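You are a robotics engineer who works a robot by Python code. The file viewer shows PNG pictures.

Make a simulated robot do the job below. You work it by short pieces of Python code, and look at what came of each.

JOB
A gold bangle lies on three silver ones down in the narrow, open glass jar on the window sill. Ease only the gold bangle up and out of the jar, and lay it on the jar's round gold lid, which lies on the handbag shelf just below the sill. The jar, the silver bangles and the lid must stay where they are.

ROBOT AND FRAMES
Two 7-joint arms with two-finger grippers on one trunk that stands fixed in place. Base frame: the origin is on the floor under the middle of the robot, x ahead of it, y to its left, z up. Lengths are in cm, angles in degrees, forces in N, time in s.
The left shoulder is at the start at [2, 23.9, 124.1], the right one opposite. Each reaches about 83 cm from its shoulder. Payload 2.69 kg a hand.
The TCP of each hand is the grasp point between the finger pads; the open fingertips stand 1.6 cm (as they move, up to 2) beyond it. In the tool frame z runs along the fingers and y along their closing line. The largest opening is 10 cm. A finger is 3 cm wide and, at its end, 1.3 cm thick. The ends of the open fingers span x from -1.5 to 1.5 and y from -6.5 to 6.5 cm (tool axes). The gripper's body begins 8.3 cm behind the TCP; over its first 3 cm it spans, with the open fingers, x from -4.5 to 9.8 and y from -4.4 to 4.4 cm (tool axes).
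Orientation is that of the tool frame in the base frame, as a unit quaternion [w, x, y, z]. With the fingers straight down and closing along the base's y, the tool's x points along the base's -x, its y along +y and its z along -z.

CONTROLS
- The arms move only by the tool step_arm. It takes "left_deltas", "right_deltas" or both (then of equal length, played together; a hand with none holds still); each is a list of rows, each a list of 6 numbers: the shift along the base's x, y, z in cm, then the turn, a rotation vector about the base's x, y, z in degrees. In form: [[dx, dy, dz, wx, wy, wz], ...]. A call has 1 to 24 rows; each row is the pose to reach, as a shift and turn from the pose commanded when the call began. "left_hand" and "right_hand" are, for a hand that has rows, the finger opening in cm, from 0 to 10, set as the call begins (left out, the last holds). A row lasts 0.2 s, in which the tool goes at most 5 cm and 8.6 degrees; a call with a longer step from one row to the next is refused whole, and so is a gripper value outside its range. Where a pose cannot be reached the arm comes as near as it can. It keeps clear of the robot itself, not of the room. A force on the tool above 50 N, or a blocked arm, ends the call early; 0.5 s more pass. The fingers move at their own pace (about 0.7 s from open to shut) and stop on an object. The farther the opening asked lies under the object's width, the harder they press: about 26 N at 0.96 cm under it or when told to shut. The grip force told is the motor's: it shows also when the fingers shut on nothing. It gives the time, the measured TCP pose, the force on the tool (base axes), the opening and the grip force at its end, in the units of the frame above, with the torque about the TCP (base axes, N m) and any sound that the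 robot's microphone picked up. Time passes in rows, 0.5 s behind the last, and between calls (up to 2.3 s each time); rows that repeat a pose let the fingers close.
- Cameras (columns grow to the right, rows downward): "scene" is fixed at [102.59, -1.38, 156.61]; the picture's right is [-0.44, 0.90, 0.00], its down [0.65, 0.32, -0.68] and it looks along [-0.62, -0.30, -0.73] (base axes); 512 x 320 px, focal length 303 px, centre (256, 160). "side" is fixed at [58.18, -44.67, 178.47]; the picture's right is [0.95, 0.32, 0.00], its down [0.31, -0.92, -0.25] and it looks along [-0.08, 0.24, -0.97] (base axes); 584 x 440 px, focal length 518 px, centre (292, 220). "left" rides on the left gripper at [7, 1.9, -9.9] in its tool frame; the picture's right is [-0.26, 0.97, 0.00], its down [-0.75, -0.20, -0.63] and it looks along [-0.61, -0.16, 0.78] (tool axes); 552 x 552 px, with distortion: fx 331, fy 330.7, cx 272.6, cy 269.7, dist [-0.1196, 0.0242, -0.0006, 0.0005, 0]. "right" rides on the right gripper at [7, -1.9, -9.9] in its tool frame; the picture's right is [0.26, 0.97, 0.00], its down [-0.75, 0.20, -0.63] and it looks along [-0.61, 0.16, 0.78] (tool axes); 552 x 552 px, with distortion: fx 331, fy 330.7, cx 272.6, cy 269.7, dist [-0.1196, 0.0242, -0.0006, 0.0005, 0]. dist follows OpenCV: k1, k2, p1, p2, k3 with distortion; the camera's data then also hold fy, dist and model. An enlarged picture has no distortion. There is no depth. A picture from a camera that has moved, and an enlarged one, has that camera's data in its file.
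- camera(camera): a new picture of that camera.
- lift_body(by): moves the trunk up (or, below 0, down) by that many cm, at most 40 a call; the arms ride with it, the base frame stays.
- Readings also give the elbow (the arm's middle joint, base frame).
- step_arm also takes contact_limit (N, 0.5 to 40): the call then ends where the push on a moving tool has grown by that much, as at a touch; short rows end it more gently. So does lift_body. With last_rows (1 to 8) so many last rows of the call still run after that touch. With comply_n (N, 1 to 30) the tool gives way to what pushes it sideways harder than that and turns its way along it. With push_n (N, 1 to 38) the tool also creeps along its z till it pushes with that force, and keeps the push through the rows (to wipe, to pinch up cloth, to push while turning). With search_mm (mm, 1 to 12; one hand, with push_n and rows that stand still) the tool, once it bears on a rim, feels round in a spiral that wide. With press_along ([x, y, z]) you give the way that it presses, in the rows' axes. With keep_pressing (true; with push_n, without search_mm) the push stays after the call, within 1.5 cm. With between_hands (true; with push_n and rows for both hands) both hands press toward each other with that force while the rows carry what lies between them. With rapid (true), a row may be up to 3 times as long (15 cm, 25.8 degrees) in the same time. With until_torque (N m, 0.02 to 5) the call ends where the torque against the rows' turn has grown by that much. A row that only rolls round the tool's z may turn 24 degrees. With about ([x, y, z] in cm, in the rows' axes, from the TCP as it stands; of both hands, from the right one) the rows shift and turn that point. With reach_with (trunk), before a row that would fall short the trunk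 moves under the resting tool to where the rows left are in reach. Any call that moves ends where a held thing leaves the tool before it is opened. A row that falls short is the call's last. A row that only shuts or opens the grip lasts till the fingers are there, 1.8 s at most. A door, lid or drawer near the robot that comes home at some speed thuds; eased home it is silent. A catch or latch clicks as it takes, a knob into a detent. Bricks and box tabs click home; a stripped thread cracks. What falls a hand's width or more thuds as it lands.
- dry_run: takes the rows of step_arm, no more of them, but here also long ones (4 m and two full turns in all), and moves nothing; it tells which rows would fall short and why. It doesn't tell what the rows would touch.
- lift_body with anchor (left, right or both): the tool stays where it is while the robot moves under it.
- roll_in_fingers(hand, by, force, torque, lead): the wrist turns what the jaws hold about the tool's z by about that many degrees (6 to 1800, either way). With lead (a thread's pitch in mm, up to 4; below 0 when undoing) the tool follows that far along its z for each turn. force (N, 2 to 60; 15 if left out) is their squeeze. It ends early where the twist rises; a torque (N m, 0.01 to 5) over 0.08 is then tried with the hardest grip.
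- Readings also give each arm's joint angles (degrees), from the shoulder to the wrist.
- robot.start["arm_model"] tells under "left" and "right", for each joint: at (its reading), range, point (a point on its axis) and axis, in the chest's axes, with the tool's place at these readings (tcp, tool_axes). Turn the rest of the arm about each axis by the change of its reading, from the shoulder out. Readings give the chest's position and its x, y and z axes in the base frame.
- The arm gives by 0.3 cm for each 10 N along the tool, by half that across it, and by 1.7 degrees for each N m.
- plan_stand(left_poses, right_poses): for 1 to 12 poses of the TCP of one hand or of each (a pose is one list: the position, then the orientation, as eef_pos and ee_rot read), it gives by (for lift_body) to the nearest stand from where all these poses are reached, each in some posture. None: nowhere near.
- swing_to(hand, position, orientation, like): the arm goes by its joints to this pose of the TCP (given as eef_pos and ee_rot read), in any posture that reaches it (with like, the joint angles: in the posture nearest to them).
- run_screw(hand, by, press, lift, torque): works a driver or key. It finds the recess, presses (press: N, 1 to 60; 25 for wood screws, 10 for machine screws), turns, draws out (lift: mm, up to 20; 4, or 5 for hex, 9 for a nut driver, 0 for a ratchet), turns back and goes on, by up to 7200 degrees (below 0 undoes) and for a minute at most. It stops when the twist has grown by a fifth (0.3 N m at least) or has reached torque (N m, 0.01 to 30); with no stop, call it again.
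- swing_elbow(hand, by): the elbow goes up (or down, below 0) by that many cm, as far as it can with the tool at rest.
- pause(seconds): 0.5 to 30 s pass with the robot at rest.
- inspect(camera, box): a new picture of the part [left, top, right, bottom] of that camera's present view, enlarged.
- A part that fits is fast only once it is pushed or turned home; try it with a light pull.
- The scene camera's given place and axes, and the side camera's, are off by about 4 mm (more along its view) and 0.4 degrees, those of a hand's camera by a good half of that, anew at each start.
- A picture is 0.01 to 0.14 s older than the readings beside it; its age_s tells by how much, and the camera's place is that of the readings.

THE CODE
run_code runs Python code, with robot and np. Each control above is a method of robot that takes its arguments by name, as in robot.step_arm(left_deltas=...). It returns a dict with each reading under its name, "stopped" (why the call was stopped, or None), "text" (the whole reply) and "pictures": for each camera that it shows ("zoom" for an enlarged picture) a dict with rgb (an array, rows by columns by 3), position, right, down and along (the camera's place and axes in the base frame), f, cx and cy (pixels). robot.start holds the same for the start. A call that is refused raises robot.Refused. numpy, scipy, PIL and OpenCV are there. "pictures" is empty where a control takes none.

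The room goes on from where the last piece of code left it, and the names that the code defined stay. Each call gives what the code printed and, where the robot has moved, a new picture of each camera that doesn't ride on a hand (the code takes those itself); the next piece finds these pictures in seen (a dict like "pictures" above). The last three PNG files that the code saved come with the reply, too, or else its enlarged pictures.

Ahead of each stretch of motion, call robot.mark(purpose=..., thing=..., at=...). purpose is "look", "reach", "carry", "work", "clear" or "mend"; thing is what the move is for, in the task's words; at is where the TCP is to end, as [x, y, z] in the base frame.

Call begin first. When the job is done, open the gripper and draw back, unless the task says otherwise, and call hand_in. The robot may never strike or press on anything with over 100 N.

Request:
begin()

```text
The code runs in /workdir/runs/start0.
t: 0.0
left_eef_pos: [42.96, -2.89, 110.52]
left_ee_rot: [0.0, 0.0, 1.0, 0.001]
left_force: [-0.4, 0.8, 0.0]
left_ft_torque: [0.01, -0.01, -0.01]
left_grip_width: 10.0
left_finger_force: 0.1
left_joint angles: [116.6, 6.7, 71.3, 90.8, 116.1, 75.7, -103.4]
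left_elbow: [31.41, 25.0, 137.62]
right_eef_pos: [28.34, -40.6, 119.29]
right_ee_rot: [-0.008, 0.0, 1.0, 0.001]
right_force: [0.2, 0.5, -0.3]
right_ft_torque: [0.0, 0.01, 0.0]
right_grip_width: 9.97
right_finger_force: 0.1
right_joint angles: [171.9, -6.9, -41.3, 125.8, 13.4, -53.4, -48.7]
right_elbow: [8.83, -22.34, 155.82]
trunk travel left (down, up): [-46.8, 22.2]
chest position: [2.22, 0.08, 124.13]
chest axes: [[0.9999, 0.0001, -0.0172], [-0.0001, 1.0, 0.0], [0.0172, 0.0, 0.9999]]
at 0 s; pictures: scene, side
```

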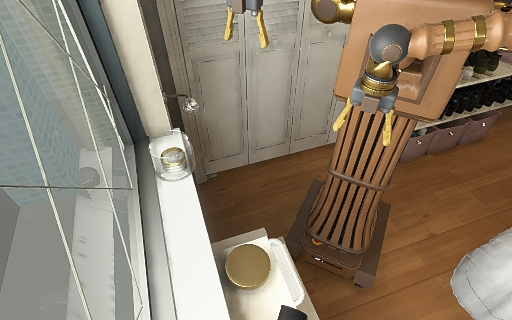

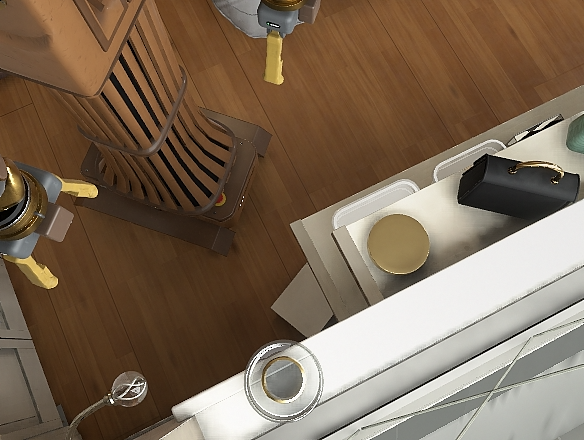

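```python
from PIL import Image
import json
print(robot.start.keys())
print(robot.start['arm_model'])
for k,v in robot.start['pictures'].items(): print(k,{a:b for a,b in v.items() if a!='rgb'})
def save(p,name):
    Image.fromarray(np.asarray(p['rgb']).astype('uint8')).save(name)
z1=robot.inspect(camera='scene',box=[135,115,215,195])['pictures']['zoom']; save(z1,'z1.png')
z2=robot.inspect(camera='side',box=[235,330,335,430])['pictures']['zoom']; save(z2,'z2.png')
z3=robot.inspect(camera='side',box=[340,190,450,300])['pictures']['zoom']; save(z3,'z3.png')
for z in (z1,z2,z3): print(z['rgb'].shape,{a:b for a,b in z.items() if a!='rgb'})
```

```text
dict_keys(['stopped', 'text', 't', 'left_eef_pos', 'left_ee_rot', 'left_force', 'left_ft_torque', 'left_grip_width', 'left_finger_force', 'left_joint angles', 'left_elbow', 'right_eef_pos', 'right_ee_rot', 'right_force', 'right_ft_torque', 'right_grip_width', 'right_finger_force', 'right_joint angles', 'right_elbow', 'trunk travel left (down, up)', 'chest position', 'chest axes', 'pictures', 'arm_model'])
{'left': {'at': [116.62, 6.65, 71.32, 90.84, 116.13, 75.72, -103.37], 'range': [[-66.0, 170.0], [-23.0, 147.0], [-147.0, 147.0], [2.0, 144.0], [-164.0, 164.0], [-115.0, 115.0], [-172.0, 172.0]], 'point': [[-0.14, 16.98, 0.04], [-0.14, 23.88, 0.04], [8.37, 25.01, 4.49], [28.96, 24.84, 14.19], [33.79, 16.16, 13.26], [38.5, -2.91, 8.41], [38.68, -2.91, 2.92]], 'axis': [[0.0, -1.0, 0.0], [-0.4634, 0.0, 0.8861], [-0.8802, -0.1158, -0.4603], [0.4062, 0.318, -0.8567], [-0.2326, 0.9426, 0.2396], [0.9723, 0.2316, 0.0329], [-0.0336, -0.0007, 0.9994]], 'slides': [False, False, False, False, False, False, False], 'tcp': [39.19, -2.9, -12.08], 'tool_axes': [[-0.9994, -0.0004, -0.0336], [-0.0004, 1.0, 0.0007], [0.0336, 0.0007, -0.9994]]}, 'right':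 {'at': [171.92, -6.86, -41.3, 125.85, 13.36, -53.39, -48.72], 'range': [[-66.0, 170.0], [-23.0, 147.0], [-147.0, 147.0], [2.0, 144.0], [-164.0, 164.0], [-115.0, 115.0], [-172.0, 172.0]], 'point': [[-0.14, -16.98, 0.04], [-0.14, -23.88, 0.04], [1.04, -22.72, 9.57], [6.05, -21.96, 31.76], [12.79, -28.54, 28.49], [23.73, -40.7, 16.58], [23.83, -40.68, 11.08]], 'axis': [[0.0, -1.0, 0.0], [0.9923, 0.0, -0.1235], [0.1226, 0.1194, 0.9852], [0.6439, 0.7459, -0.1706], [0.5404, -0.6011, -0.5888], [-0.7516, -0.6594, -0.0166], [0.0186, 0.004, -0.9998]], 'slides': [False, False, False, False, False, False, False], 'tcp': [24.11, -40.62, -3.92], 'tool_axes': [[-0.9998, 0.0005, -0.0186], [0.0004, 1.0, 0.004], [0.0186, 0.004, -0.9998]]}}
scene {'position': array([102.59,  -1.38, 156.61]), 'right': array([-0.4391,  0.8984,  0.    ]), 'down': array([ 0.6546,  0.32  , -0.6849]), 'along': array([-0.6153, -0.3008, -0.7286]), 'f': 303.3, 'cx': 256.0, 'cy': 160.0, 'age_s': 0.024}
right {'position': array([ 21.42, -42.56, 129.22]), 'right': array([-0.2577,  0.9662,  0.0088]), 'down': array([0.761 , 0.1974, 0.6181]), 'along': array([ 0.5954,  0.166 , -0.7861]), 'f': 331.0, 'cx': 272.6, 'cy': 269.7, 'fy': 330.7, 'dist': array([-0.1196,  0.0242, -0.0006,  0.0005,  0.    ]), 'model': 'radial', 'age_s': 0.024}
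left {'position': array([ 35.94,  -1.05, 120.28]), 'right': array([0.2591, 0.9659, 0.0011]), 'down': array([ 0.7512, -0.2022,  0.6284]), 'along': array([ 0.6072, -0.162 , -0.7779]), 'f': 331.0, 'cx': 272.6, 'cy': 269.7, 'fy': 330.7, 'dist': array([-0.1196,  0.0242, -0.0006,  0.0005,  0.    ]), 'model': 'radial', 'age_s': 0.032}
side {'position': array([ 58.18, -44.67, 178.47]), 'right': array([0.9488, 0.316 , 0.    ]), 'down': array([ 0.3061, -0.9192, -0.2478]), 'along': array([-0.0783,  0.2351, -0.9688]), 'f': 517.8, 'cx': 292.0, 'cy': 220.0, 'age_s': 0.038}
(320, 512, 3) {'position': array([102.59,  -1.38, 156.61]), 'right': array([-0.4391,  0.8984,  0.    ]), 'down': array([ 0.6546,  0.32  , -0.6849]), 'along': array([-0.6153, -0.3008, -0.7286]), 'f': 1213.0, 'cx': 580.0, 'cy': 180.0, 'age_s': 0.024}
(440, 584, 3) {'position': array([ 58.18, -44.67, 178.47]), 'right': array([0.9488, 0.316 , 0.    ]), 'down': array([ 0.3061, -0.9192, -0.2478]), 'along': array([-0.0783,  0.2351, -0.9688]), 'f': 2278.5, 'cx': 322.8, 'cy': -484.0, 'age_s': 0.038}
(440, 584, 3) {'position': array([ 58.18, -44.67, 178.47]), 'right': array([0.9488, 0.316 , 0.    ]), 'down': array([ 0.3061, -0.9192, -0.2478]), 'along': array([-0.0783,  0.2351, -0.9688]), 'f': 2071.3, 'cx': -120.0, 'cy': 120.0, 'age_s': 0.038}
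at 0 s; pictures: z1.png, z2.png, z3.png
```

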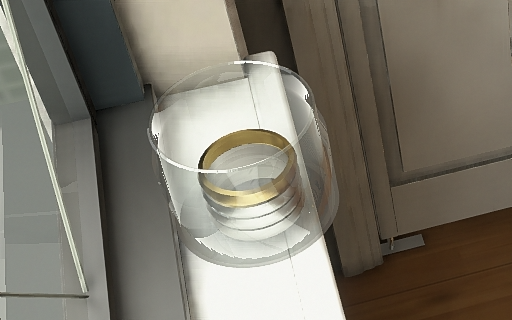

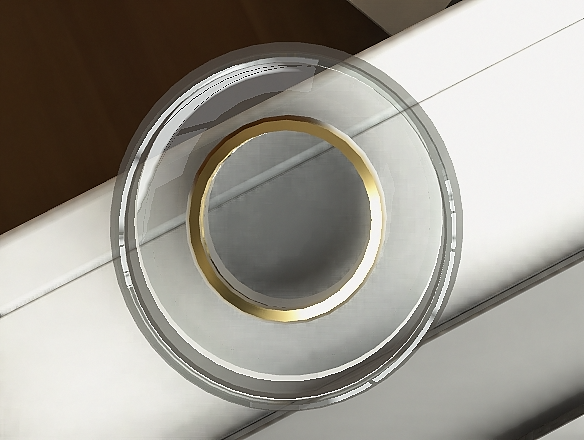

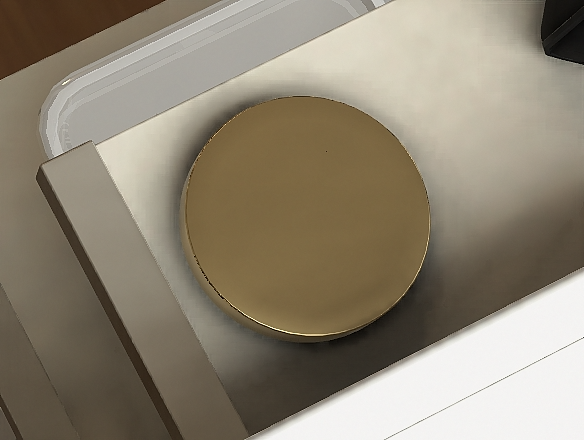

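```python
zs=robot.inspect(camera='scene',box=[145,127,199,181])['pictures']['zoom']
zt=robot.inspect(camera='side',box=[244,340,326,422])['pictures']['zoom']
def up(p,name,s=2):
    im=Image.fromarray(np.asarray(p['rgb']).astype('uint8')); im.resize((im.width*s,im.height*s),Image.LANCZOS).save(name)
up(zs,'zs.png',3); 
pr=robot.camera(camera='right')['pictures']['right']; pl=robot.camera(camera='left')['pictures']['left']
Image.fromarray(np.hstack([pl['rgb'],pr['rgb']]).astype('uint8')).save('hands.png')
up(zt,'zt.png',2)
for z in (zs,zt): print(z['rgb'].shape,{a:b for a,b in z.items() if a!='rgb'})
```

```text
(320, 512, 3) {'position': array([102.59,  -1.38, 156.61]), 'right': array([-0.4391,  0.8984,  0.    ]), 'down': array([ 0.6546,  0.32  , -0.6849]), 'along': array([-0.6153, -0.3008, -0.7286]), 'f': 1797.1, 'cx': 753.8, 'cy': 195.6, 'age_s': 0.024}
(440, 584, 3) {'position': array([ 58.18, -44.67, 178.47]), 'right': array([0.9488, 0.316 , 0.    ]), 'down': array([ 0.3061, -0.9192, -0.2478]), 'along': array([-0.0783,  0.2351, -0.9688]), 'f': 2778.6, 'cx': 329.6, 'cy': -643.9, 'age_s': 0.038}
at 0 s; pictures: zs.png, hands.png, zt.png
```

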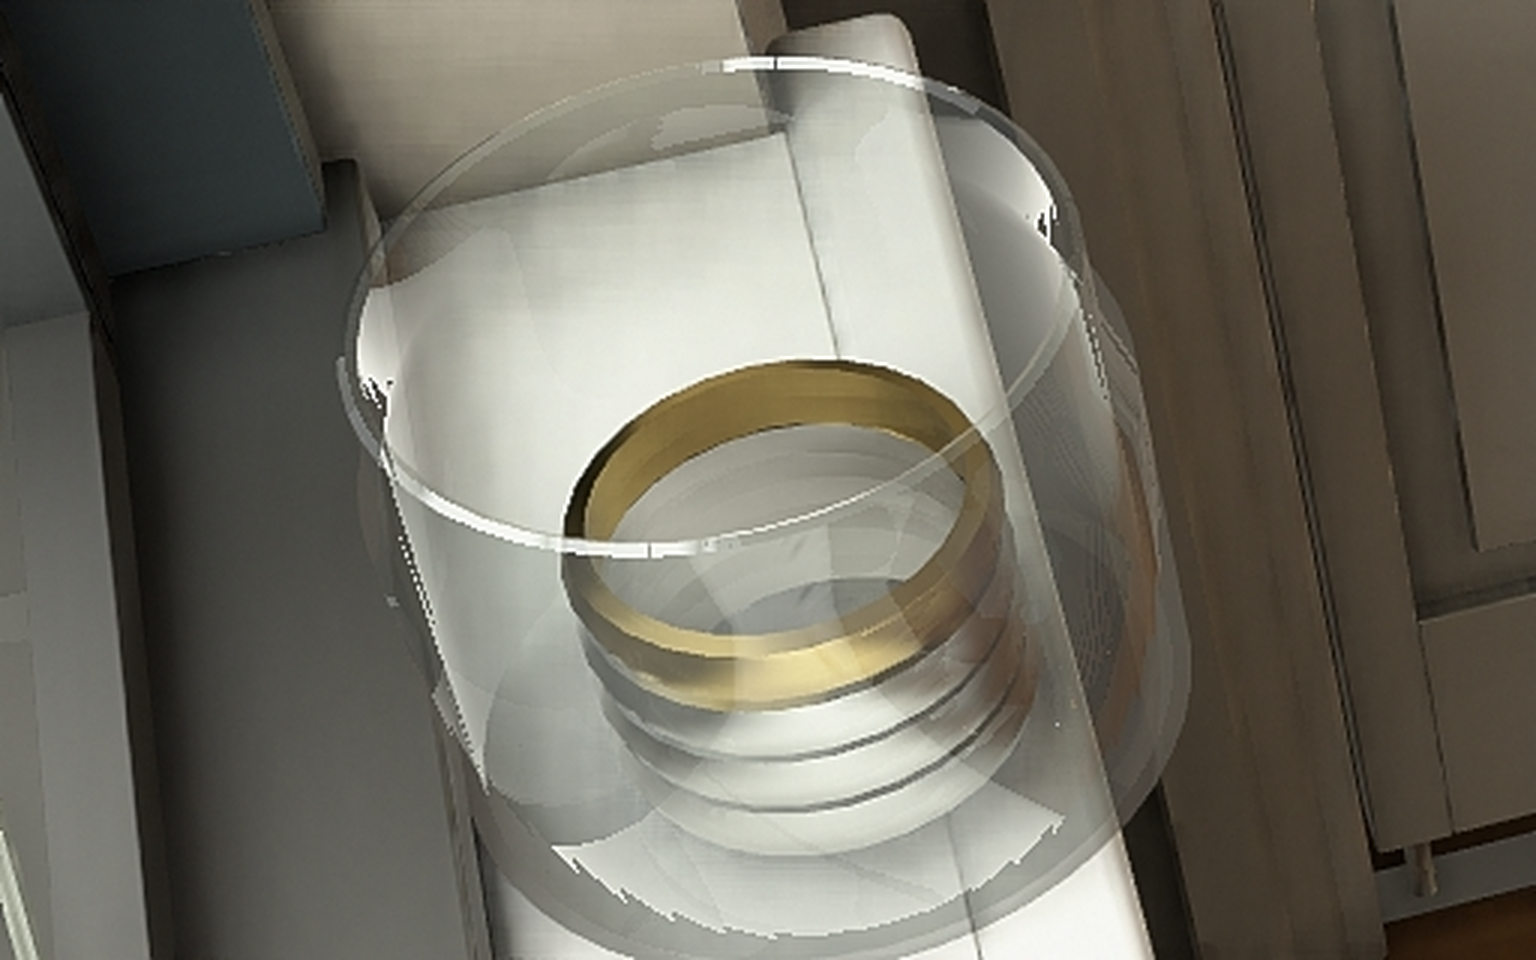

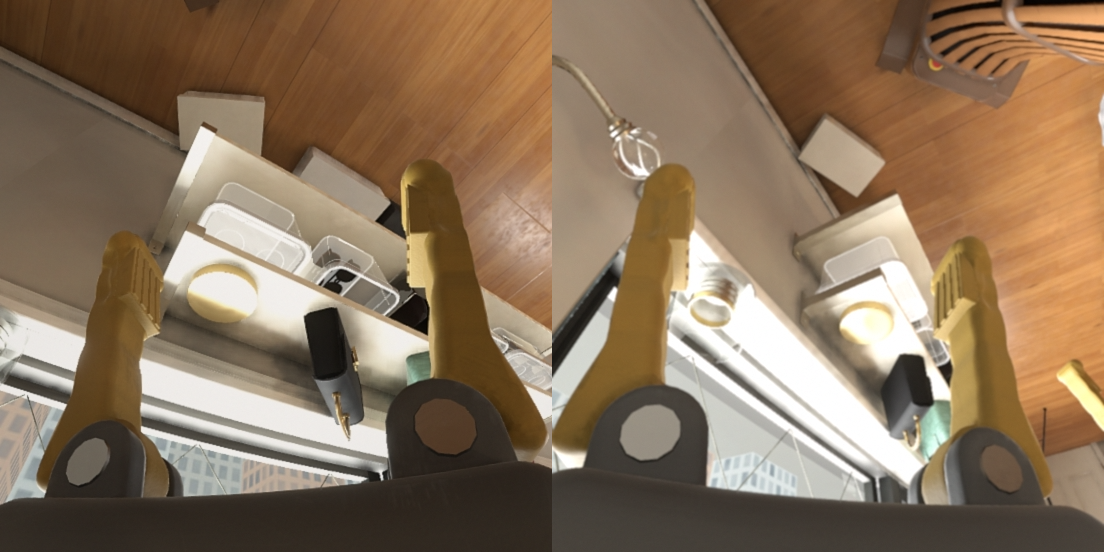

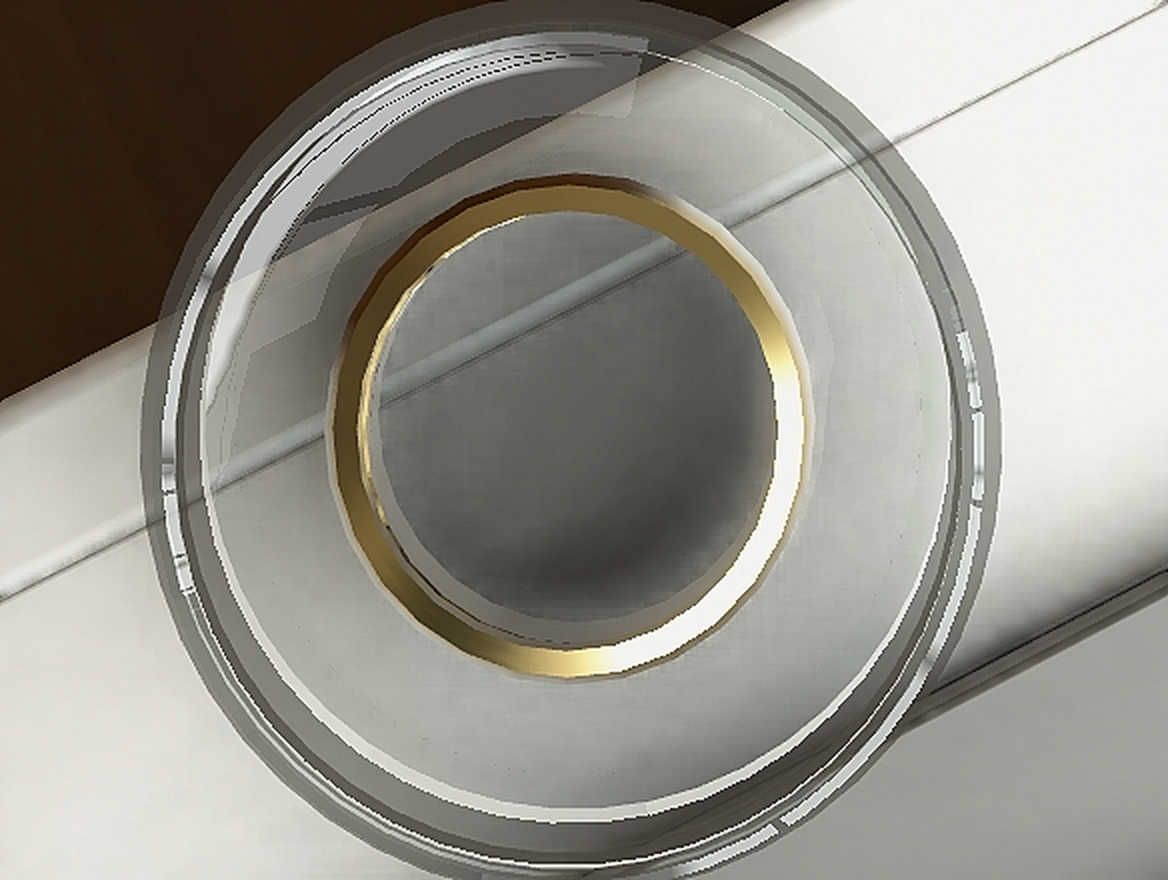

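```python
import cv2
from scipy.optimize import least_squares
from scipy.spatial.transform import Rotation as R
def ray(p,u,v):
    if 'dist' in p and p.get('dist') is not None:
        K=np.array([[p['f'],0,p['cx']],[0,p.get('fy',p['f']),p['cy']],[0,0,1]])
        x,y=cv2.undistortPoints(np.array([[[u,v]]],float),K,np.array(p['dist'])).ravel()
    else: x,y=(u-p['cx'])/p['f'],(v-p['cy'])/p['f']
    d=p['along']+x*p['right']+y*p['down']; return d/np.linalg.norm(d)
def proj(p,X):
    X=np.atleast_2d(X)-p['position']; z=X@p['along']; x=X@p['right']/z; y=X@p['down']/z
    if 'dist' in p and p.get('dist') is not None:
        k1,k2,p1,p2,k3=p['dist']; r2=x*x+y*y; s=1+k1*r2+k2*r2*r2
        x,y=x*s+2*p1*x*y+p2*(r2+2*x*x),y*s+p1*(r2+2*y*y)+2*p2*x*y
    return np.c_[p['cx']+p['f']*x,p['cy']+p.get('fy',p['f'])*y]
def onz(p,u,v,z):
    d=ray(p,u,v); return p['position']+d*(z-p['position'][2])/d[2]
def tri(*obs):
    A=np.zeros((3,3));b=np.zeros(3)
    for p,u,v in obs:
        d=ray(p,u,v);M=np.eye(3)-np.outer(d,d);A+=M;b+=M@p['position']
    X=np.linalg.solve(A,b)
    return X,[np.linalg.norm(np.cross(X-p['position'],ray(p,u,v))) for p,u,v in obs]
def fitc(obs,x0):
    def f(x):
        r=[]
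        for p,pts in obs:
            for u,v in pts:
                P=onz(p,u,v,x[2]); r.append(np.hypot(P[0]-x[0],P[1]-x[1])-x[3])
        return r
    s=least_squares(f,x0); return s.x.round(2),np.round(s.fun,2)
def sc(pts,s): return (np.array(pts,float)+.5)/s-.5
print(tri((zs,783/3,497/3),(zt,569/2,430/2)))
rim_s=sc([(776,63),(650,551),(352,340),(1079,250),(420,490),(1000,415),(500,130),(950,92),(850,508)],3)
rim_t=sc([(168,470),(979,420),(560,38),(570,868),(215,262),(925,660),(780,828),(350,120),(850,150)],2)
print('rim',fitc([(zs,rim_s),(zt,rim_t)],[58,-50,98,6]))
g_s=sc([(820,361),(583,520),(990,485),(760,655),(650,420),(940,392),(900,618),(640,622)],3)
g_t=sc([(570,186),(570,675),(335,430),(802,430)],2)
print('gold top outer',fitc([(zs,g_s),(zt,g_t)],[58,-50,92,3.5]))
zl=robot.inspect(camera='scene',box=[215,235,280,300])['pictures']['zoom']; up(zl,'zl.png',2)
up(z3,'z3.png',2)
zr=robot.inspect(camera='right',box=[110,240,230,380])['pictures']['zoom']; up(zr,'zr.png',2)
```

```text
(array([ 58.44094159, -49.21713692,  94.26398712]), [np.float64(0.2622130169058461), np.float64(0.26221301690583737)])
rim (array([ 58.56, -49.23,  98.92,   5.51]), array([-0.2 ,  0.09,  0.27, -0.25,  0.31, -0.2 ,  0.28, -0.26, -0.12,
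        0.13, -0.01,  0.24, -0.4 ,  0.23, -0.22, -0.17,  0.13,  0.13]))
gold top outer (array([ 58.46, -49.24,  94.09,   3.32]), array([-0.04,  0.13, -0.29,  0.03,  0.07, -0.19, -0.05,  0.02,  0.37,
       -0.21,  0.23, -0.06]))
at 0 s; pictures: zl.png, z3.png, zr.png
```

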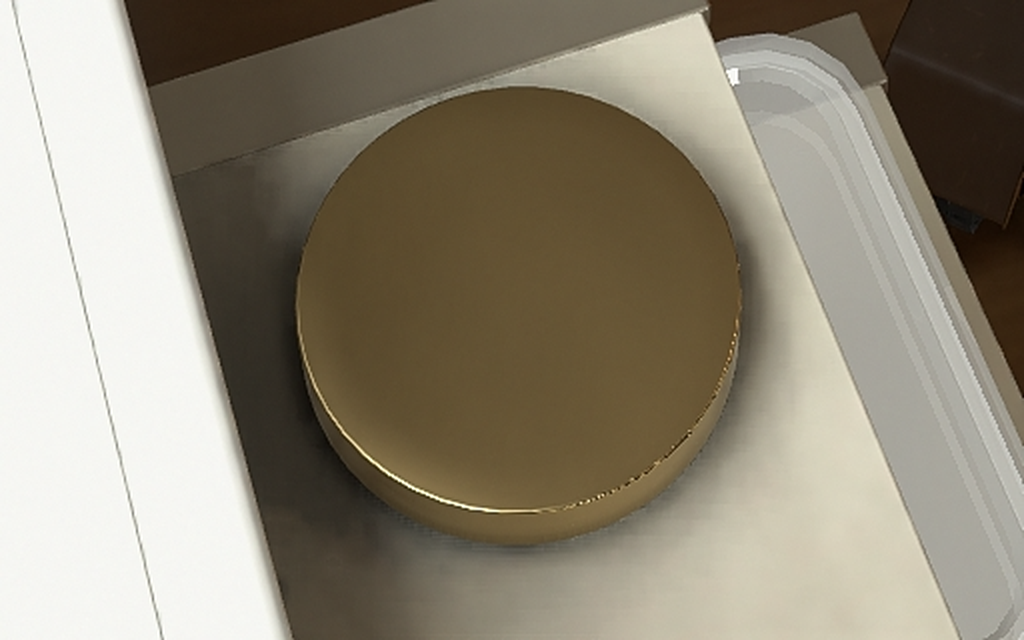

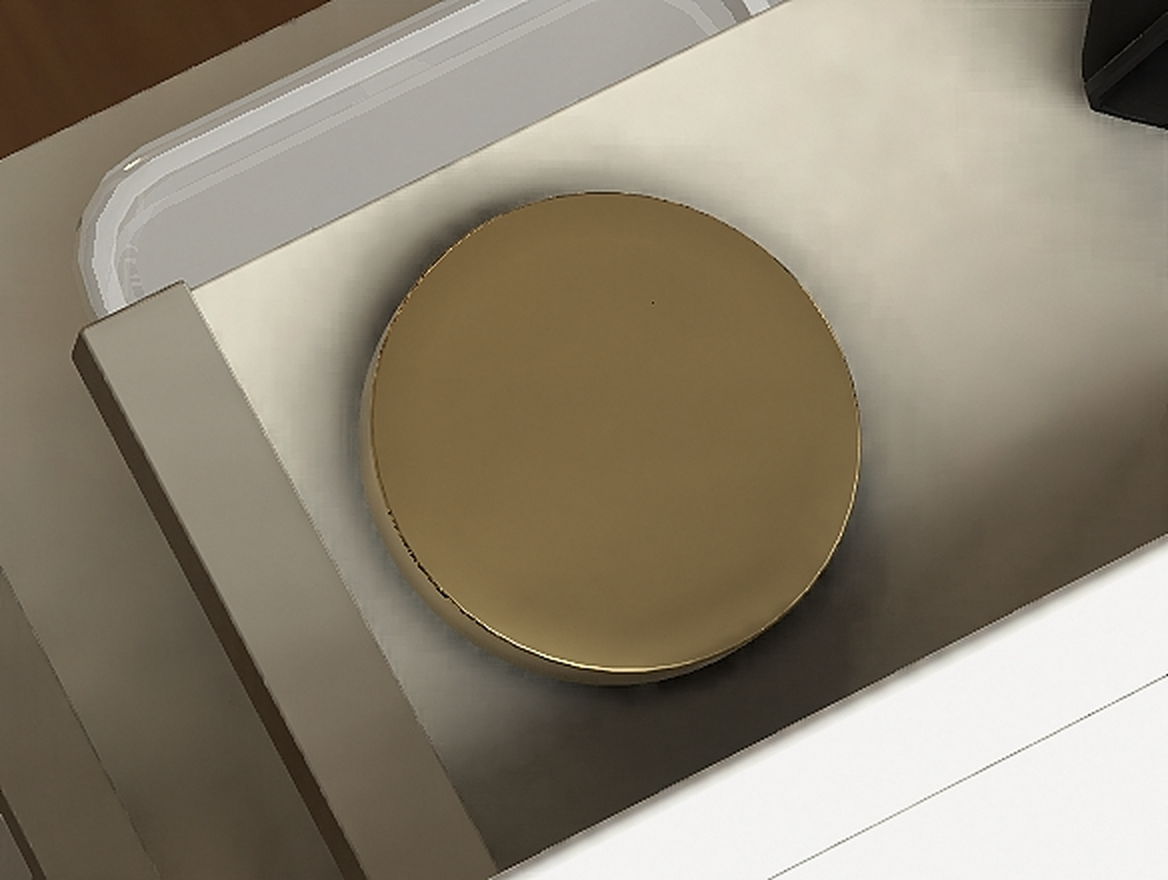

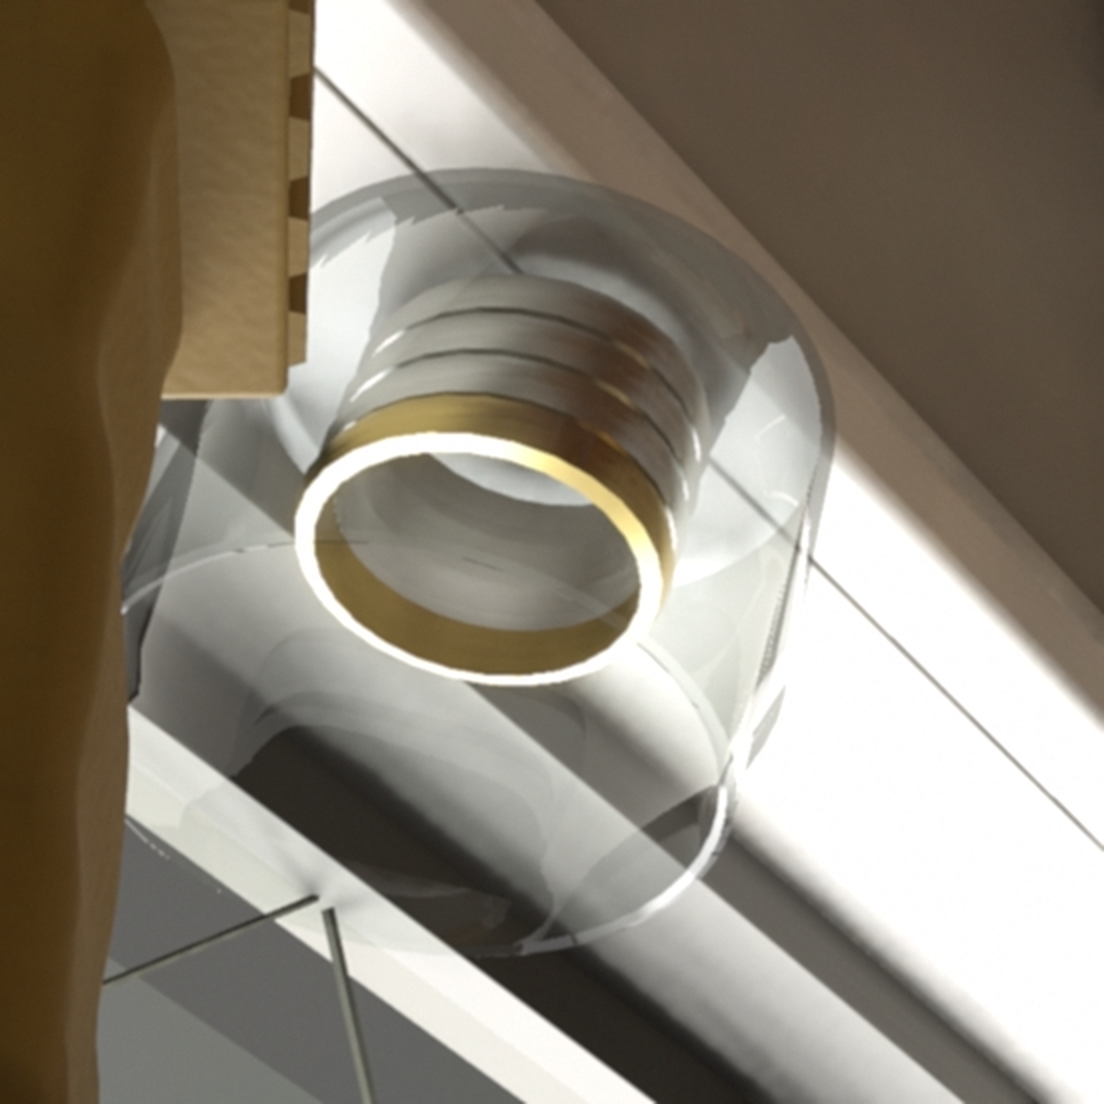

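```python
l_s=sc([(520,87),(300,310),(739,290),(520,512),(370,463),(670,450),(370,140),(680,150)],2)
l_t=sc([(600,193),(372,420),(859,440),(630,671),(440,596),(790,615),(440,258),(790,272)],2)
print('lid',fitc([(zl,l_s),(z3,l_t)],[70,-20,75,6]))
a=robot.inspect(camera='scene',box=[210,0,290,56])['pictures']['zoom']; up(a,'a.png',2)
b=robot.inspect(camera='scene',box=[320,85,410,155])['pictures']['zoom']; up(b,'b.png',2)
c=robot.inspect(camera='side',box=[0,160,130,300])['pictures']['zoom']; up(c,'c.png',2)
```

```text
lid (array([ 71.75, -18.54,  78.58,   6.01]), array([-0.13,  0.15, -0.27,  0.04,  0.24, -0.16,  0.17, -0.23,  0.26,
        0.09, -0.13, -0.27,  0.01, -0.15,  0.24,  0.13]))
at 0 s; pictures: a.png, b.png, c.png
```

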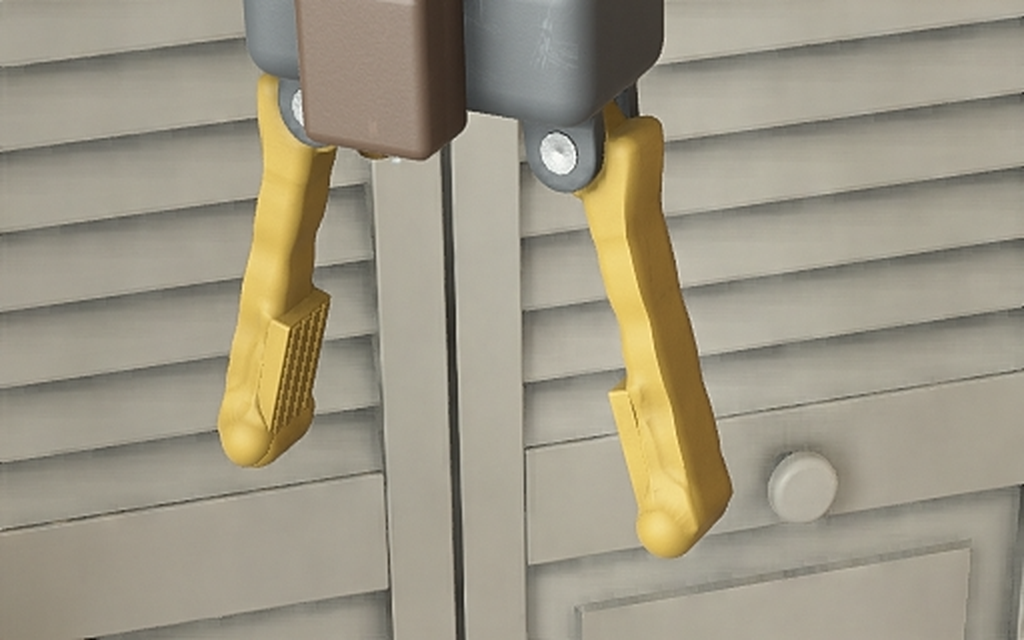

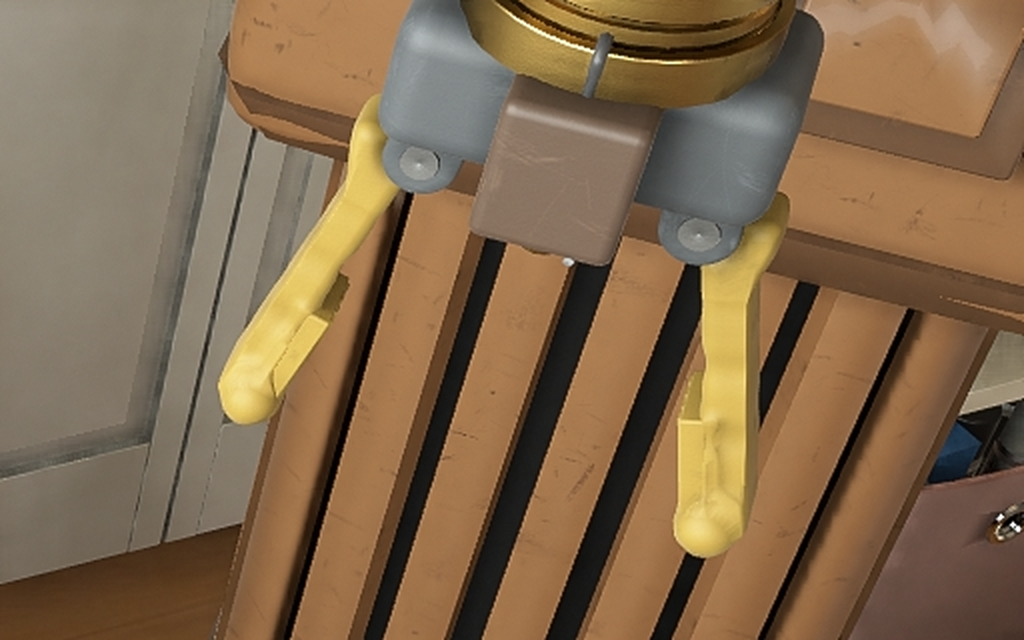

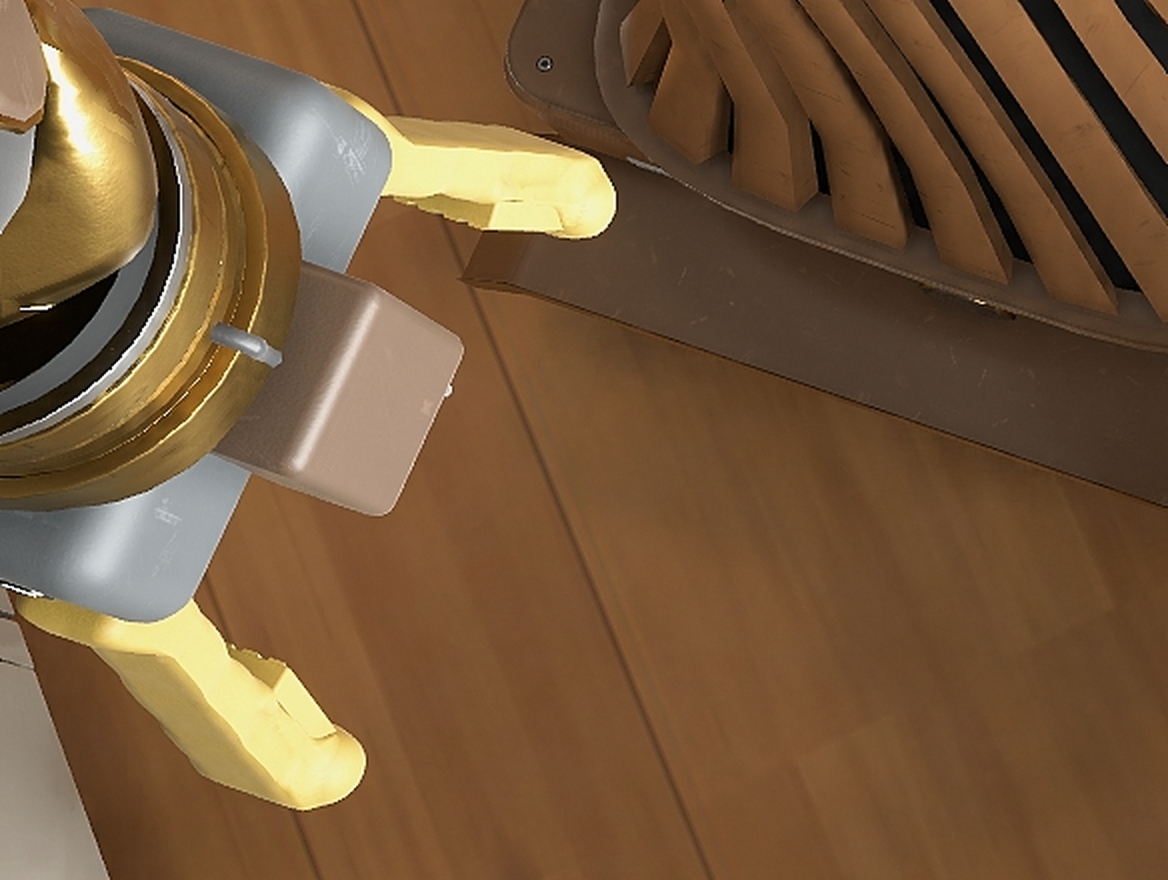

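```python
R0=R.from_quat([0,1,0,0])
def q_of(Rm):
    x,y,z,w=Rm.as_quat(); return [float(w),float(x),float(y),float(z)]
def R_of(q): return R.from_quat([q[1],q[2],q[3],q[0]])
def ori(yaw,lean,roll=0):
    # lean: fingers point outwards along azimuth yaw
    return R.from_euler('z',yaw,degrees=True)*R.from_euler('y',-lean,degrees=True)*R0*R.from_euler('z',roll,degrees=True)
print(ori(0,20).as_matrix().round(2))
for nm,P,yaw in (('jar',[58.4,-49.2,95],-24),('jar up',[58.4,-49.2,104],-24),('lid',[71.7,-18.5,80.7],4)):
    for lean in (0,5,10,15,20,25,30):
        try:
            r=robot.plan_stand(right_poses=[P+q_of(ori(yaw,lean))]); print(nm,lean,r['text'][:200].replace('\n',' | '))
        except robot.Refused as e: print(nm,lean,'ref',e)
```

```text
[[-0.94  0.    0.34]
 [ 0.    1.    0.  ]
 [-0.34  0.   -0.94]]
jar 0 by: None
jar 5 by: None
jar 10 by: -10.0
jar 15 by: -10.0
jar 20 by: -10.0
jar 25 by: -10.0
jar 30 by: -10.0
jar up 0 by: None
jar up 5 by: None
jar up 10 by: 0.0
jar up 15 by: 0.0
jar up 20 by: 0.0
jar up 25 by: 0.0
jar up 30 by: 0.0
lid 0 by: None
lid 5 by: None
lid 10 by: None
lid 15 by: None
lid 20 by: None
lid 25 by: None
lid 30 by: None
at 0 s; pictures: scene, side
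```

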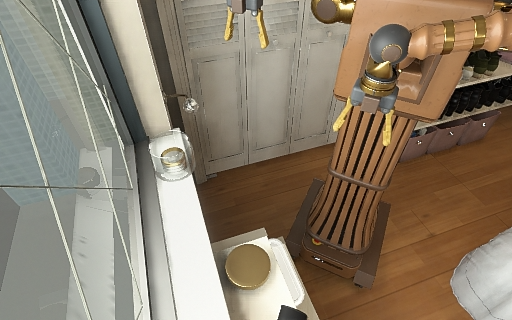

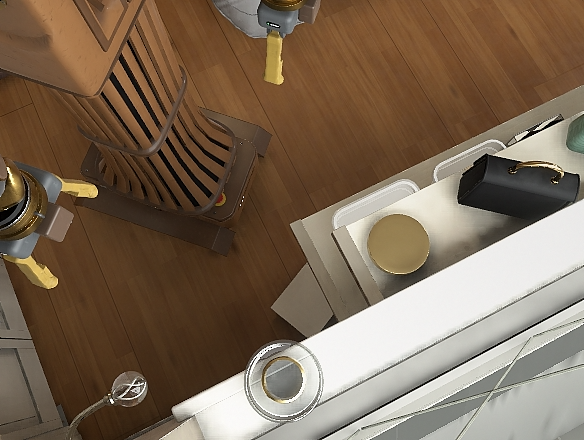

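```python
for nm,P,yaw,leans in (('jar',[58.4,-49.2,95],-24,(6,7,8,9)),('jar near wall',[55.4,-47.9,95],-24,(-5,-2,0,3,5)),('jar far wall',[61.4,-50.5,95],-24,(10,13,16,19,22)),
                  ('lid',[71.7,-18.5,80.7],4,(32,35,40,45)),('lid -2',[69.7,-18.7,80.7],4,(20,23,26,29,32)),('lid near wall',[68.4,-18.8,80.7],4,(15,20,23,26,30)),('lid near wall-2',[66.4,-18.9,80.7],4,(10,13,16,19,22))):
    out=[]
    for lean in leans:
        r=robot.plan_stand(right_poses=[P+q_of(ori(yaw,lean))]); out.append((lean,r.get('by')))
    print(nm,out)
p0=np.array(robot.start['right_eef_pos']); Rr0=R_of(robot.start['right_ee_rot'])
def row(P,Rm,p=p0,Rc=Rr0): return list(map(float,np.r_[np.array(P)-p,(Rm*Rc.inv()).as_rotvec(degrees=True)]))
for P,yaw,lean in (([58.4,-49.2,104],-24,0),([58.4,-49.2,104],-24,5),([58.4,-49.2,95],-24,5),([58.4,-49.2,95],-24,10),([71.7,-18.5,104],4,20),([71.7,-18.5,81],4,30)):
    r=robot.dry_run(right_deltas=[row(P,ori(yaw,lean))]); print(P,lean,r['text'])
```

```text
jar [(6, None), (7, None), (8, -10.0), (9, -10.0)]
jar near wall [(-5, None), (-2, None), (0, -10.0), (3, -10.0), (5, -10.0)]
jar far wall [(10, None), (13, None), (16, None), (19, -10.0), (22, -10.0)]
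lid [(32, None), (35, -20.0), (40, -20.0), (45, -30.0)]
lid -2 [(20, None), (23, None), (26, -20.0), (29, -20.0), (32, -20.0)]
lid near wall [(15, None), (20, None), (23, -20.0), (26, -20.0), (30, -20.0)]
lid near wall-2 [(10, None), (13, None), (16, -20.0), (19, -20.0), (22, -20.0)]
[58.4, -49.2, 104] 0 every row is in reach
[58.4, -49.2, 104] 5 every row is in reach
[58.4, -49.2, 95] 5 every row is in reach
[58.4, -49.2, 95] 10 every row is in reach
[71.7, -18.5, 104] 20 right hand would fall short: row 1 (row 1: the arm is stretched; short by 0.6 cm and 0.0 degrees; no clear posture reaches the last pose from here; it does with the tool turned by [21.0, -20.0, 7.0] degrees about the base axes; with reach_with the robot looks for a place from which the rows are in reach)
[71.7, -18.5, 81] 30 right hand would fall short: row 1 (row 1: the arm is stretched; short by 2.9 cm and 1.0 degrees; the last pose is in reach with the trunk moved by -10.0 cm; with reach_with the robot looks for a place from which the rows are in reach)
at 0 s; pictures: scene, side
```

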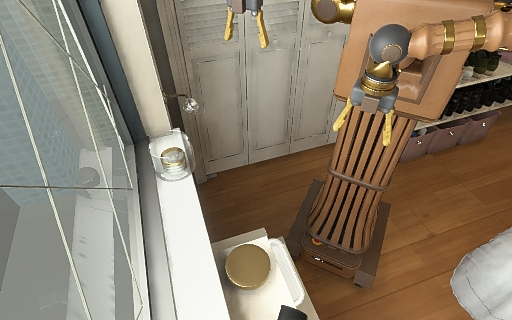

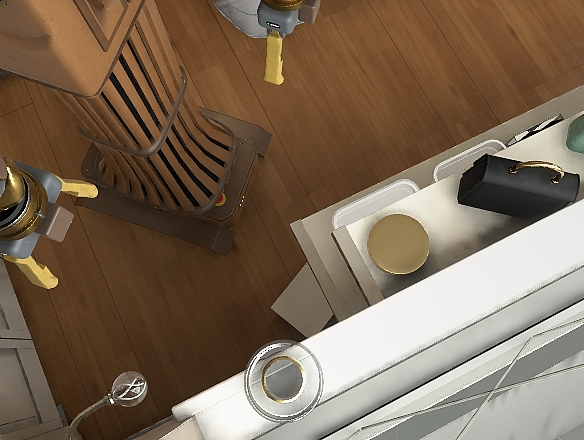

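```python
for lean in (0,5,10,14,18,20,22,25):
    r=robot.dry_run(right_deltas=[row([71.7,-18.5,104],ori(4,lean))]); print(lean,r['text'][:120])
for lean in (0,2,4):
    r=robot.dry_run(right_deltas=[row([58.4,-49.2,95],ori(-24,lean))]); print('jar',lean,r['text'][:220])
# rectify finger faces to tool plane
def rect(p,tcp,Rm,xt,yr=(-8,8),zr_=(-10,3),s=60):
    ys=np.arange(yr[0],yr[1],1/s); zs_=np.arange(zr_[0],zr_[1],1/s)
    Y,Z=np.meshgrid(ys,zs_); X=np.c_[np.full(Y.size,xt),Y.ravel(),Z.ravel()]
    uv=proj(p,Rm.apply(X)+tcp).astype('float32')
    im=cv2.remap(np.asarray(p['rgb']).astype('uint8'),uv[:,0].reshape(Y.shape),uv[:,1].reshape(Y.shape),cv2.INTER_CUBIC)
    for y in range(int(np.ceil(yr[0])),int(yr[1])+1):
        u=int((y-yr[0])*s); cv2.line(im,(u,0),(u,im.shape[0]),(0,0,255),1); cv2.putText(im,str(y),(u+2,12),0,.45,(255,0,0),1)
    for z in range(int(np.ceil(zr_[0])),int(zr_[1])+1):
        v=int((z-zr_[0])*s); cv2.line(im,(0,v),(im.shape[1],v),(0,0,255),1); cv2.putText(im,str(z),(2,v-2),0,.45,(255,0,0),1)
    return im
pL0=np.array(robot.start['left_eef_pos']); RL0=R_of(robot.start['left_ee_rot'])
Image.fromarray(rect(a,p0,Rr0,-1.0)).save('ra.png')
Image.fromarray(rect(b,pL0,RL0,-1.0)).save('rb.png')
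d=robot.inspect(camera='side',box=[240,15,320,90])['pictures']['zoom']; up(d,'d.png',2)
```

```text
0 right hand would fall short: row 1 (row 1: the arm is stretched; short by 8.5 cm and 0.0 degrees; no clear posture reach
5 right hand would fall short: row 1 (row 1: the arm is stretched; short by 6.7 cm and 1.0 degrees; no clear posture reach
10 right hand would fall short: row 1 (row 1: the arm is stretched; short by 4.8 cm and 1.0 degrees; no clear posture reach
14 right hand would fall short: row 1 (row 1: the arm is stretched; short by 3.2 cm and 1.0 degrees; no clear posture reach
18 right hand would fall short: row 1 (row 1: the arm is stretched; short by 1.4 cm and 0.0 degrees; no clear posture reach
20 right hand would fall short: row 1 (row 1: the arm is stretched; short by 0.6 cm and 0.0 degrees; no clear posture reach
22 every row is in reach
25 every row is in reach
jar 0 every row is in reach
jar 2 every row is in reach
jar 4 every row is in reach
at 0 s; pictures: scene, side, ra.png, rb.png, d.png
```

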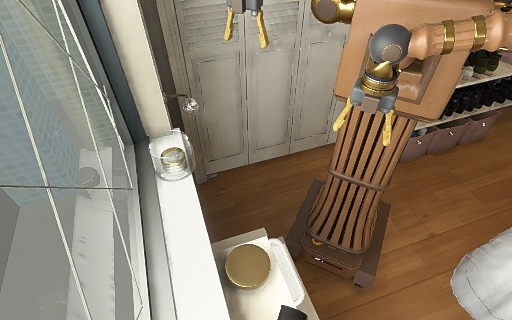

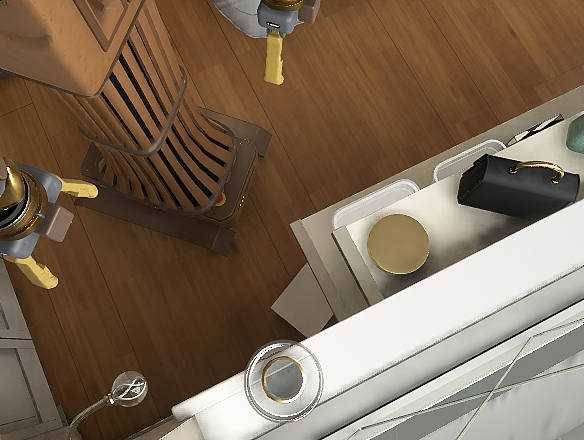

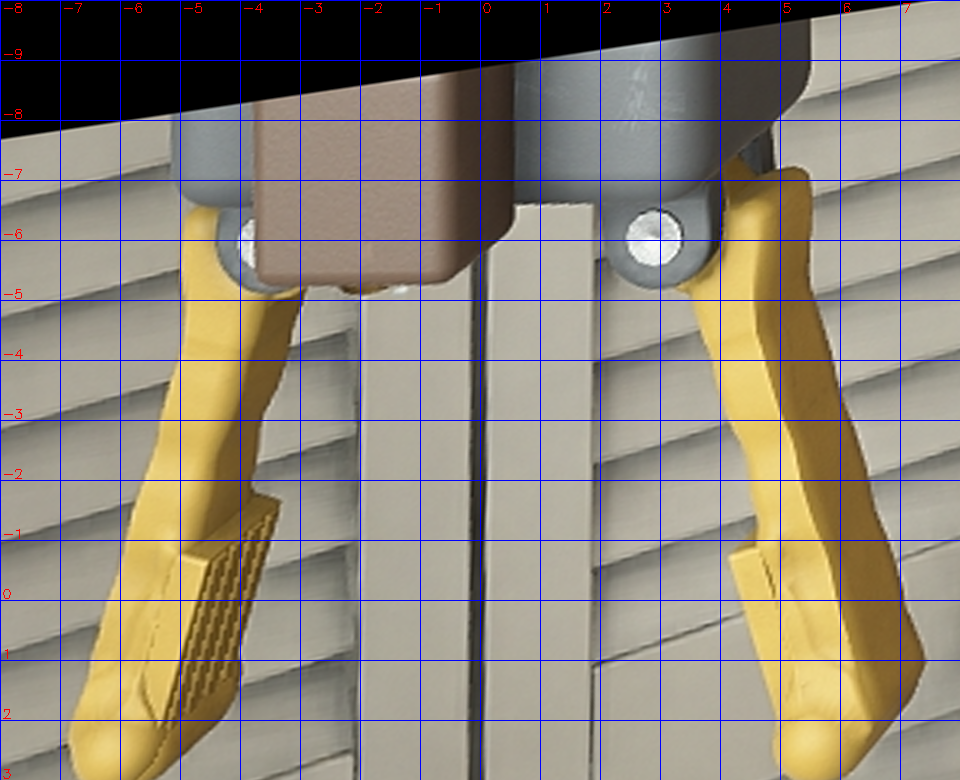

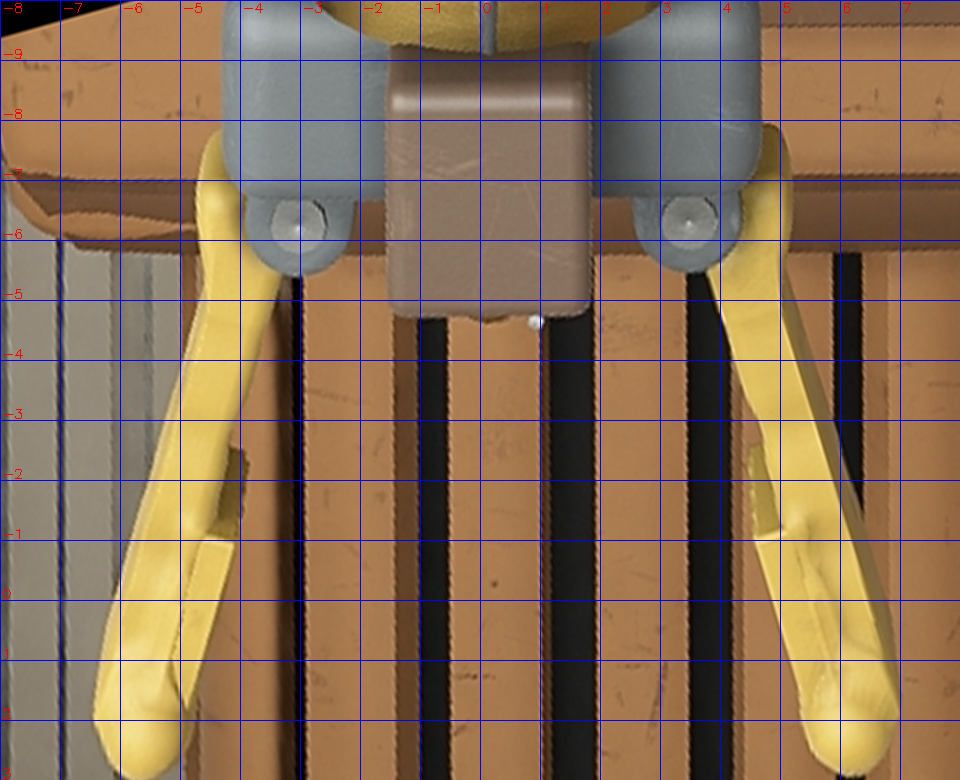

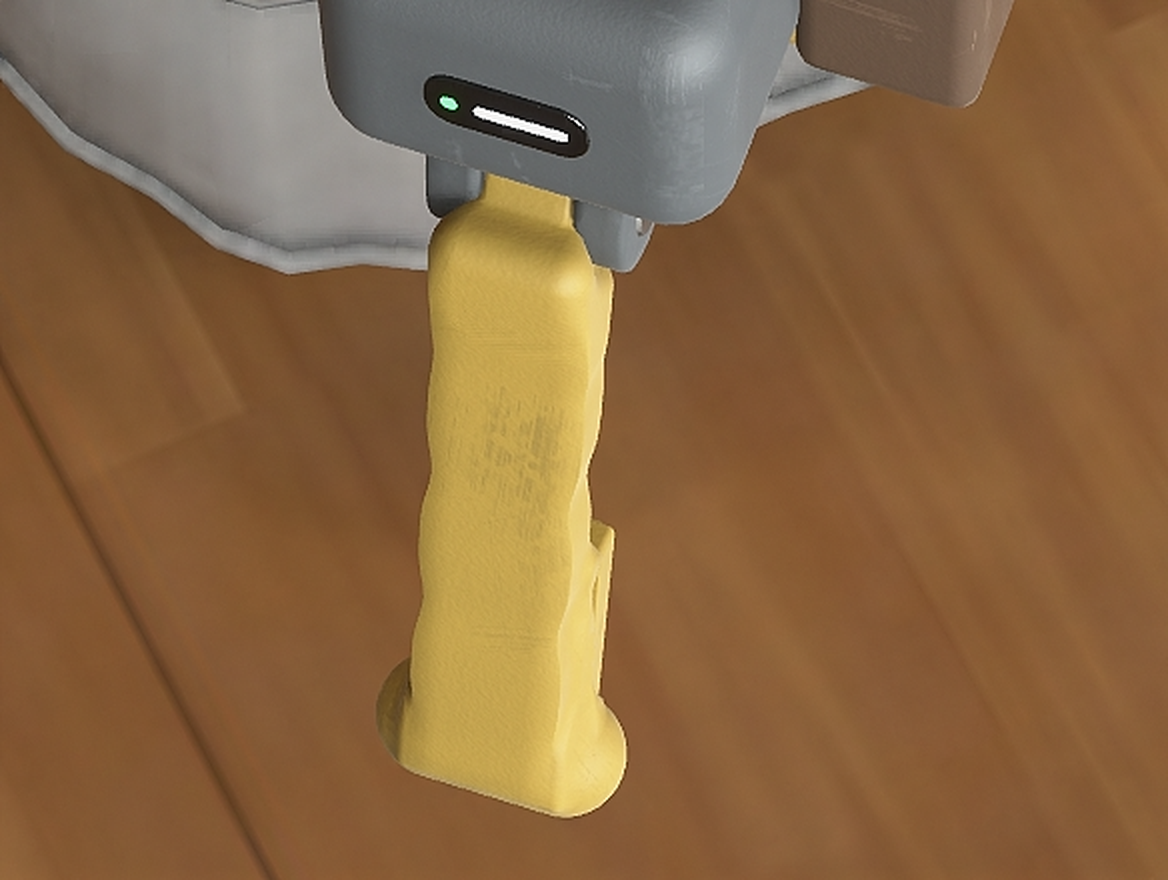

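```python
rl=robot.inspect(camera='right',box=[240,255,360,375])['pictures']['zoom']; up(rl,'rl.png',2)
ll=robot.inspect(camera='left',box=[150,210,280,340])['pictures']['zoom']; up(ll,'ll.png',2)
rb_=robot.inspect(camera='right',box=[115,260,207,352])['pictures']['zoom']; up(rb_,'rbz.png',2)
print({k:v for k,v in rb_.items() if k!='rgb'})
```

```text
{'position': array([ 21.42, -42.56, 129.22]), 'right': array([-0.2577,  0.9662,  0.0088]), 'down': array([0.761 , 0.1974, 0.6181]), 'along': array([ 0.5954,  0.166 , -0.7861]), 'f': 1873.0, 'cx': 925.0, 'cy': 62.2, 'age_s': 0.024}
at 0 s; pictures: rl.png, ll.png, rbz.png
```

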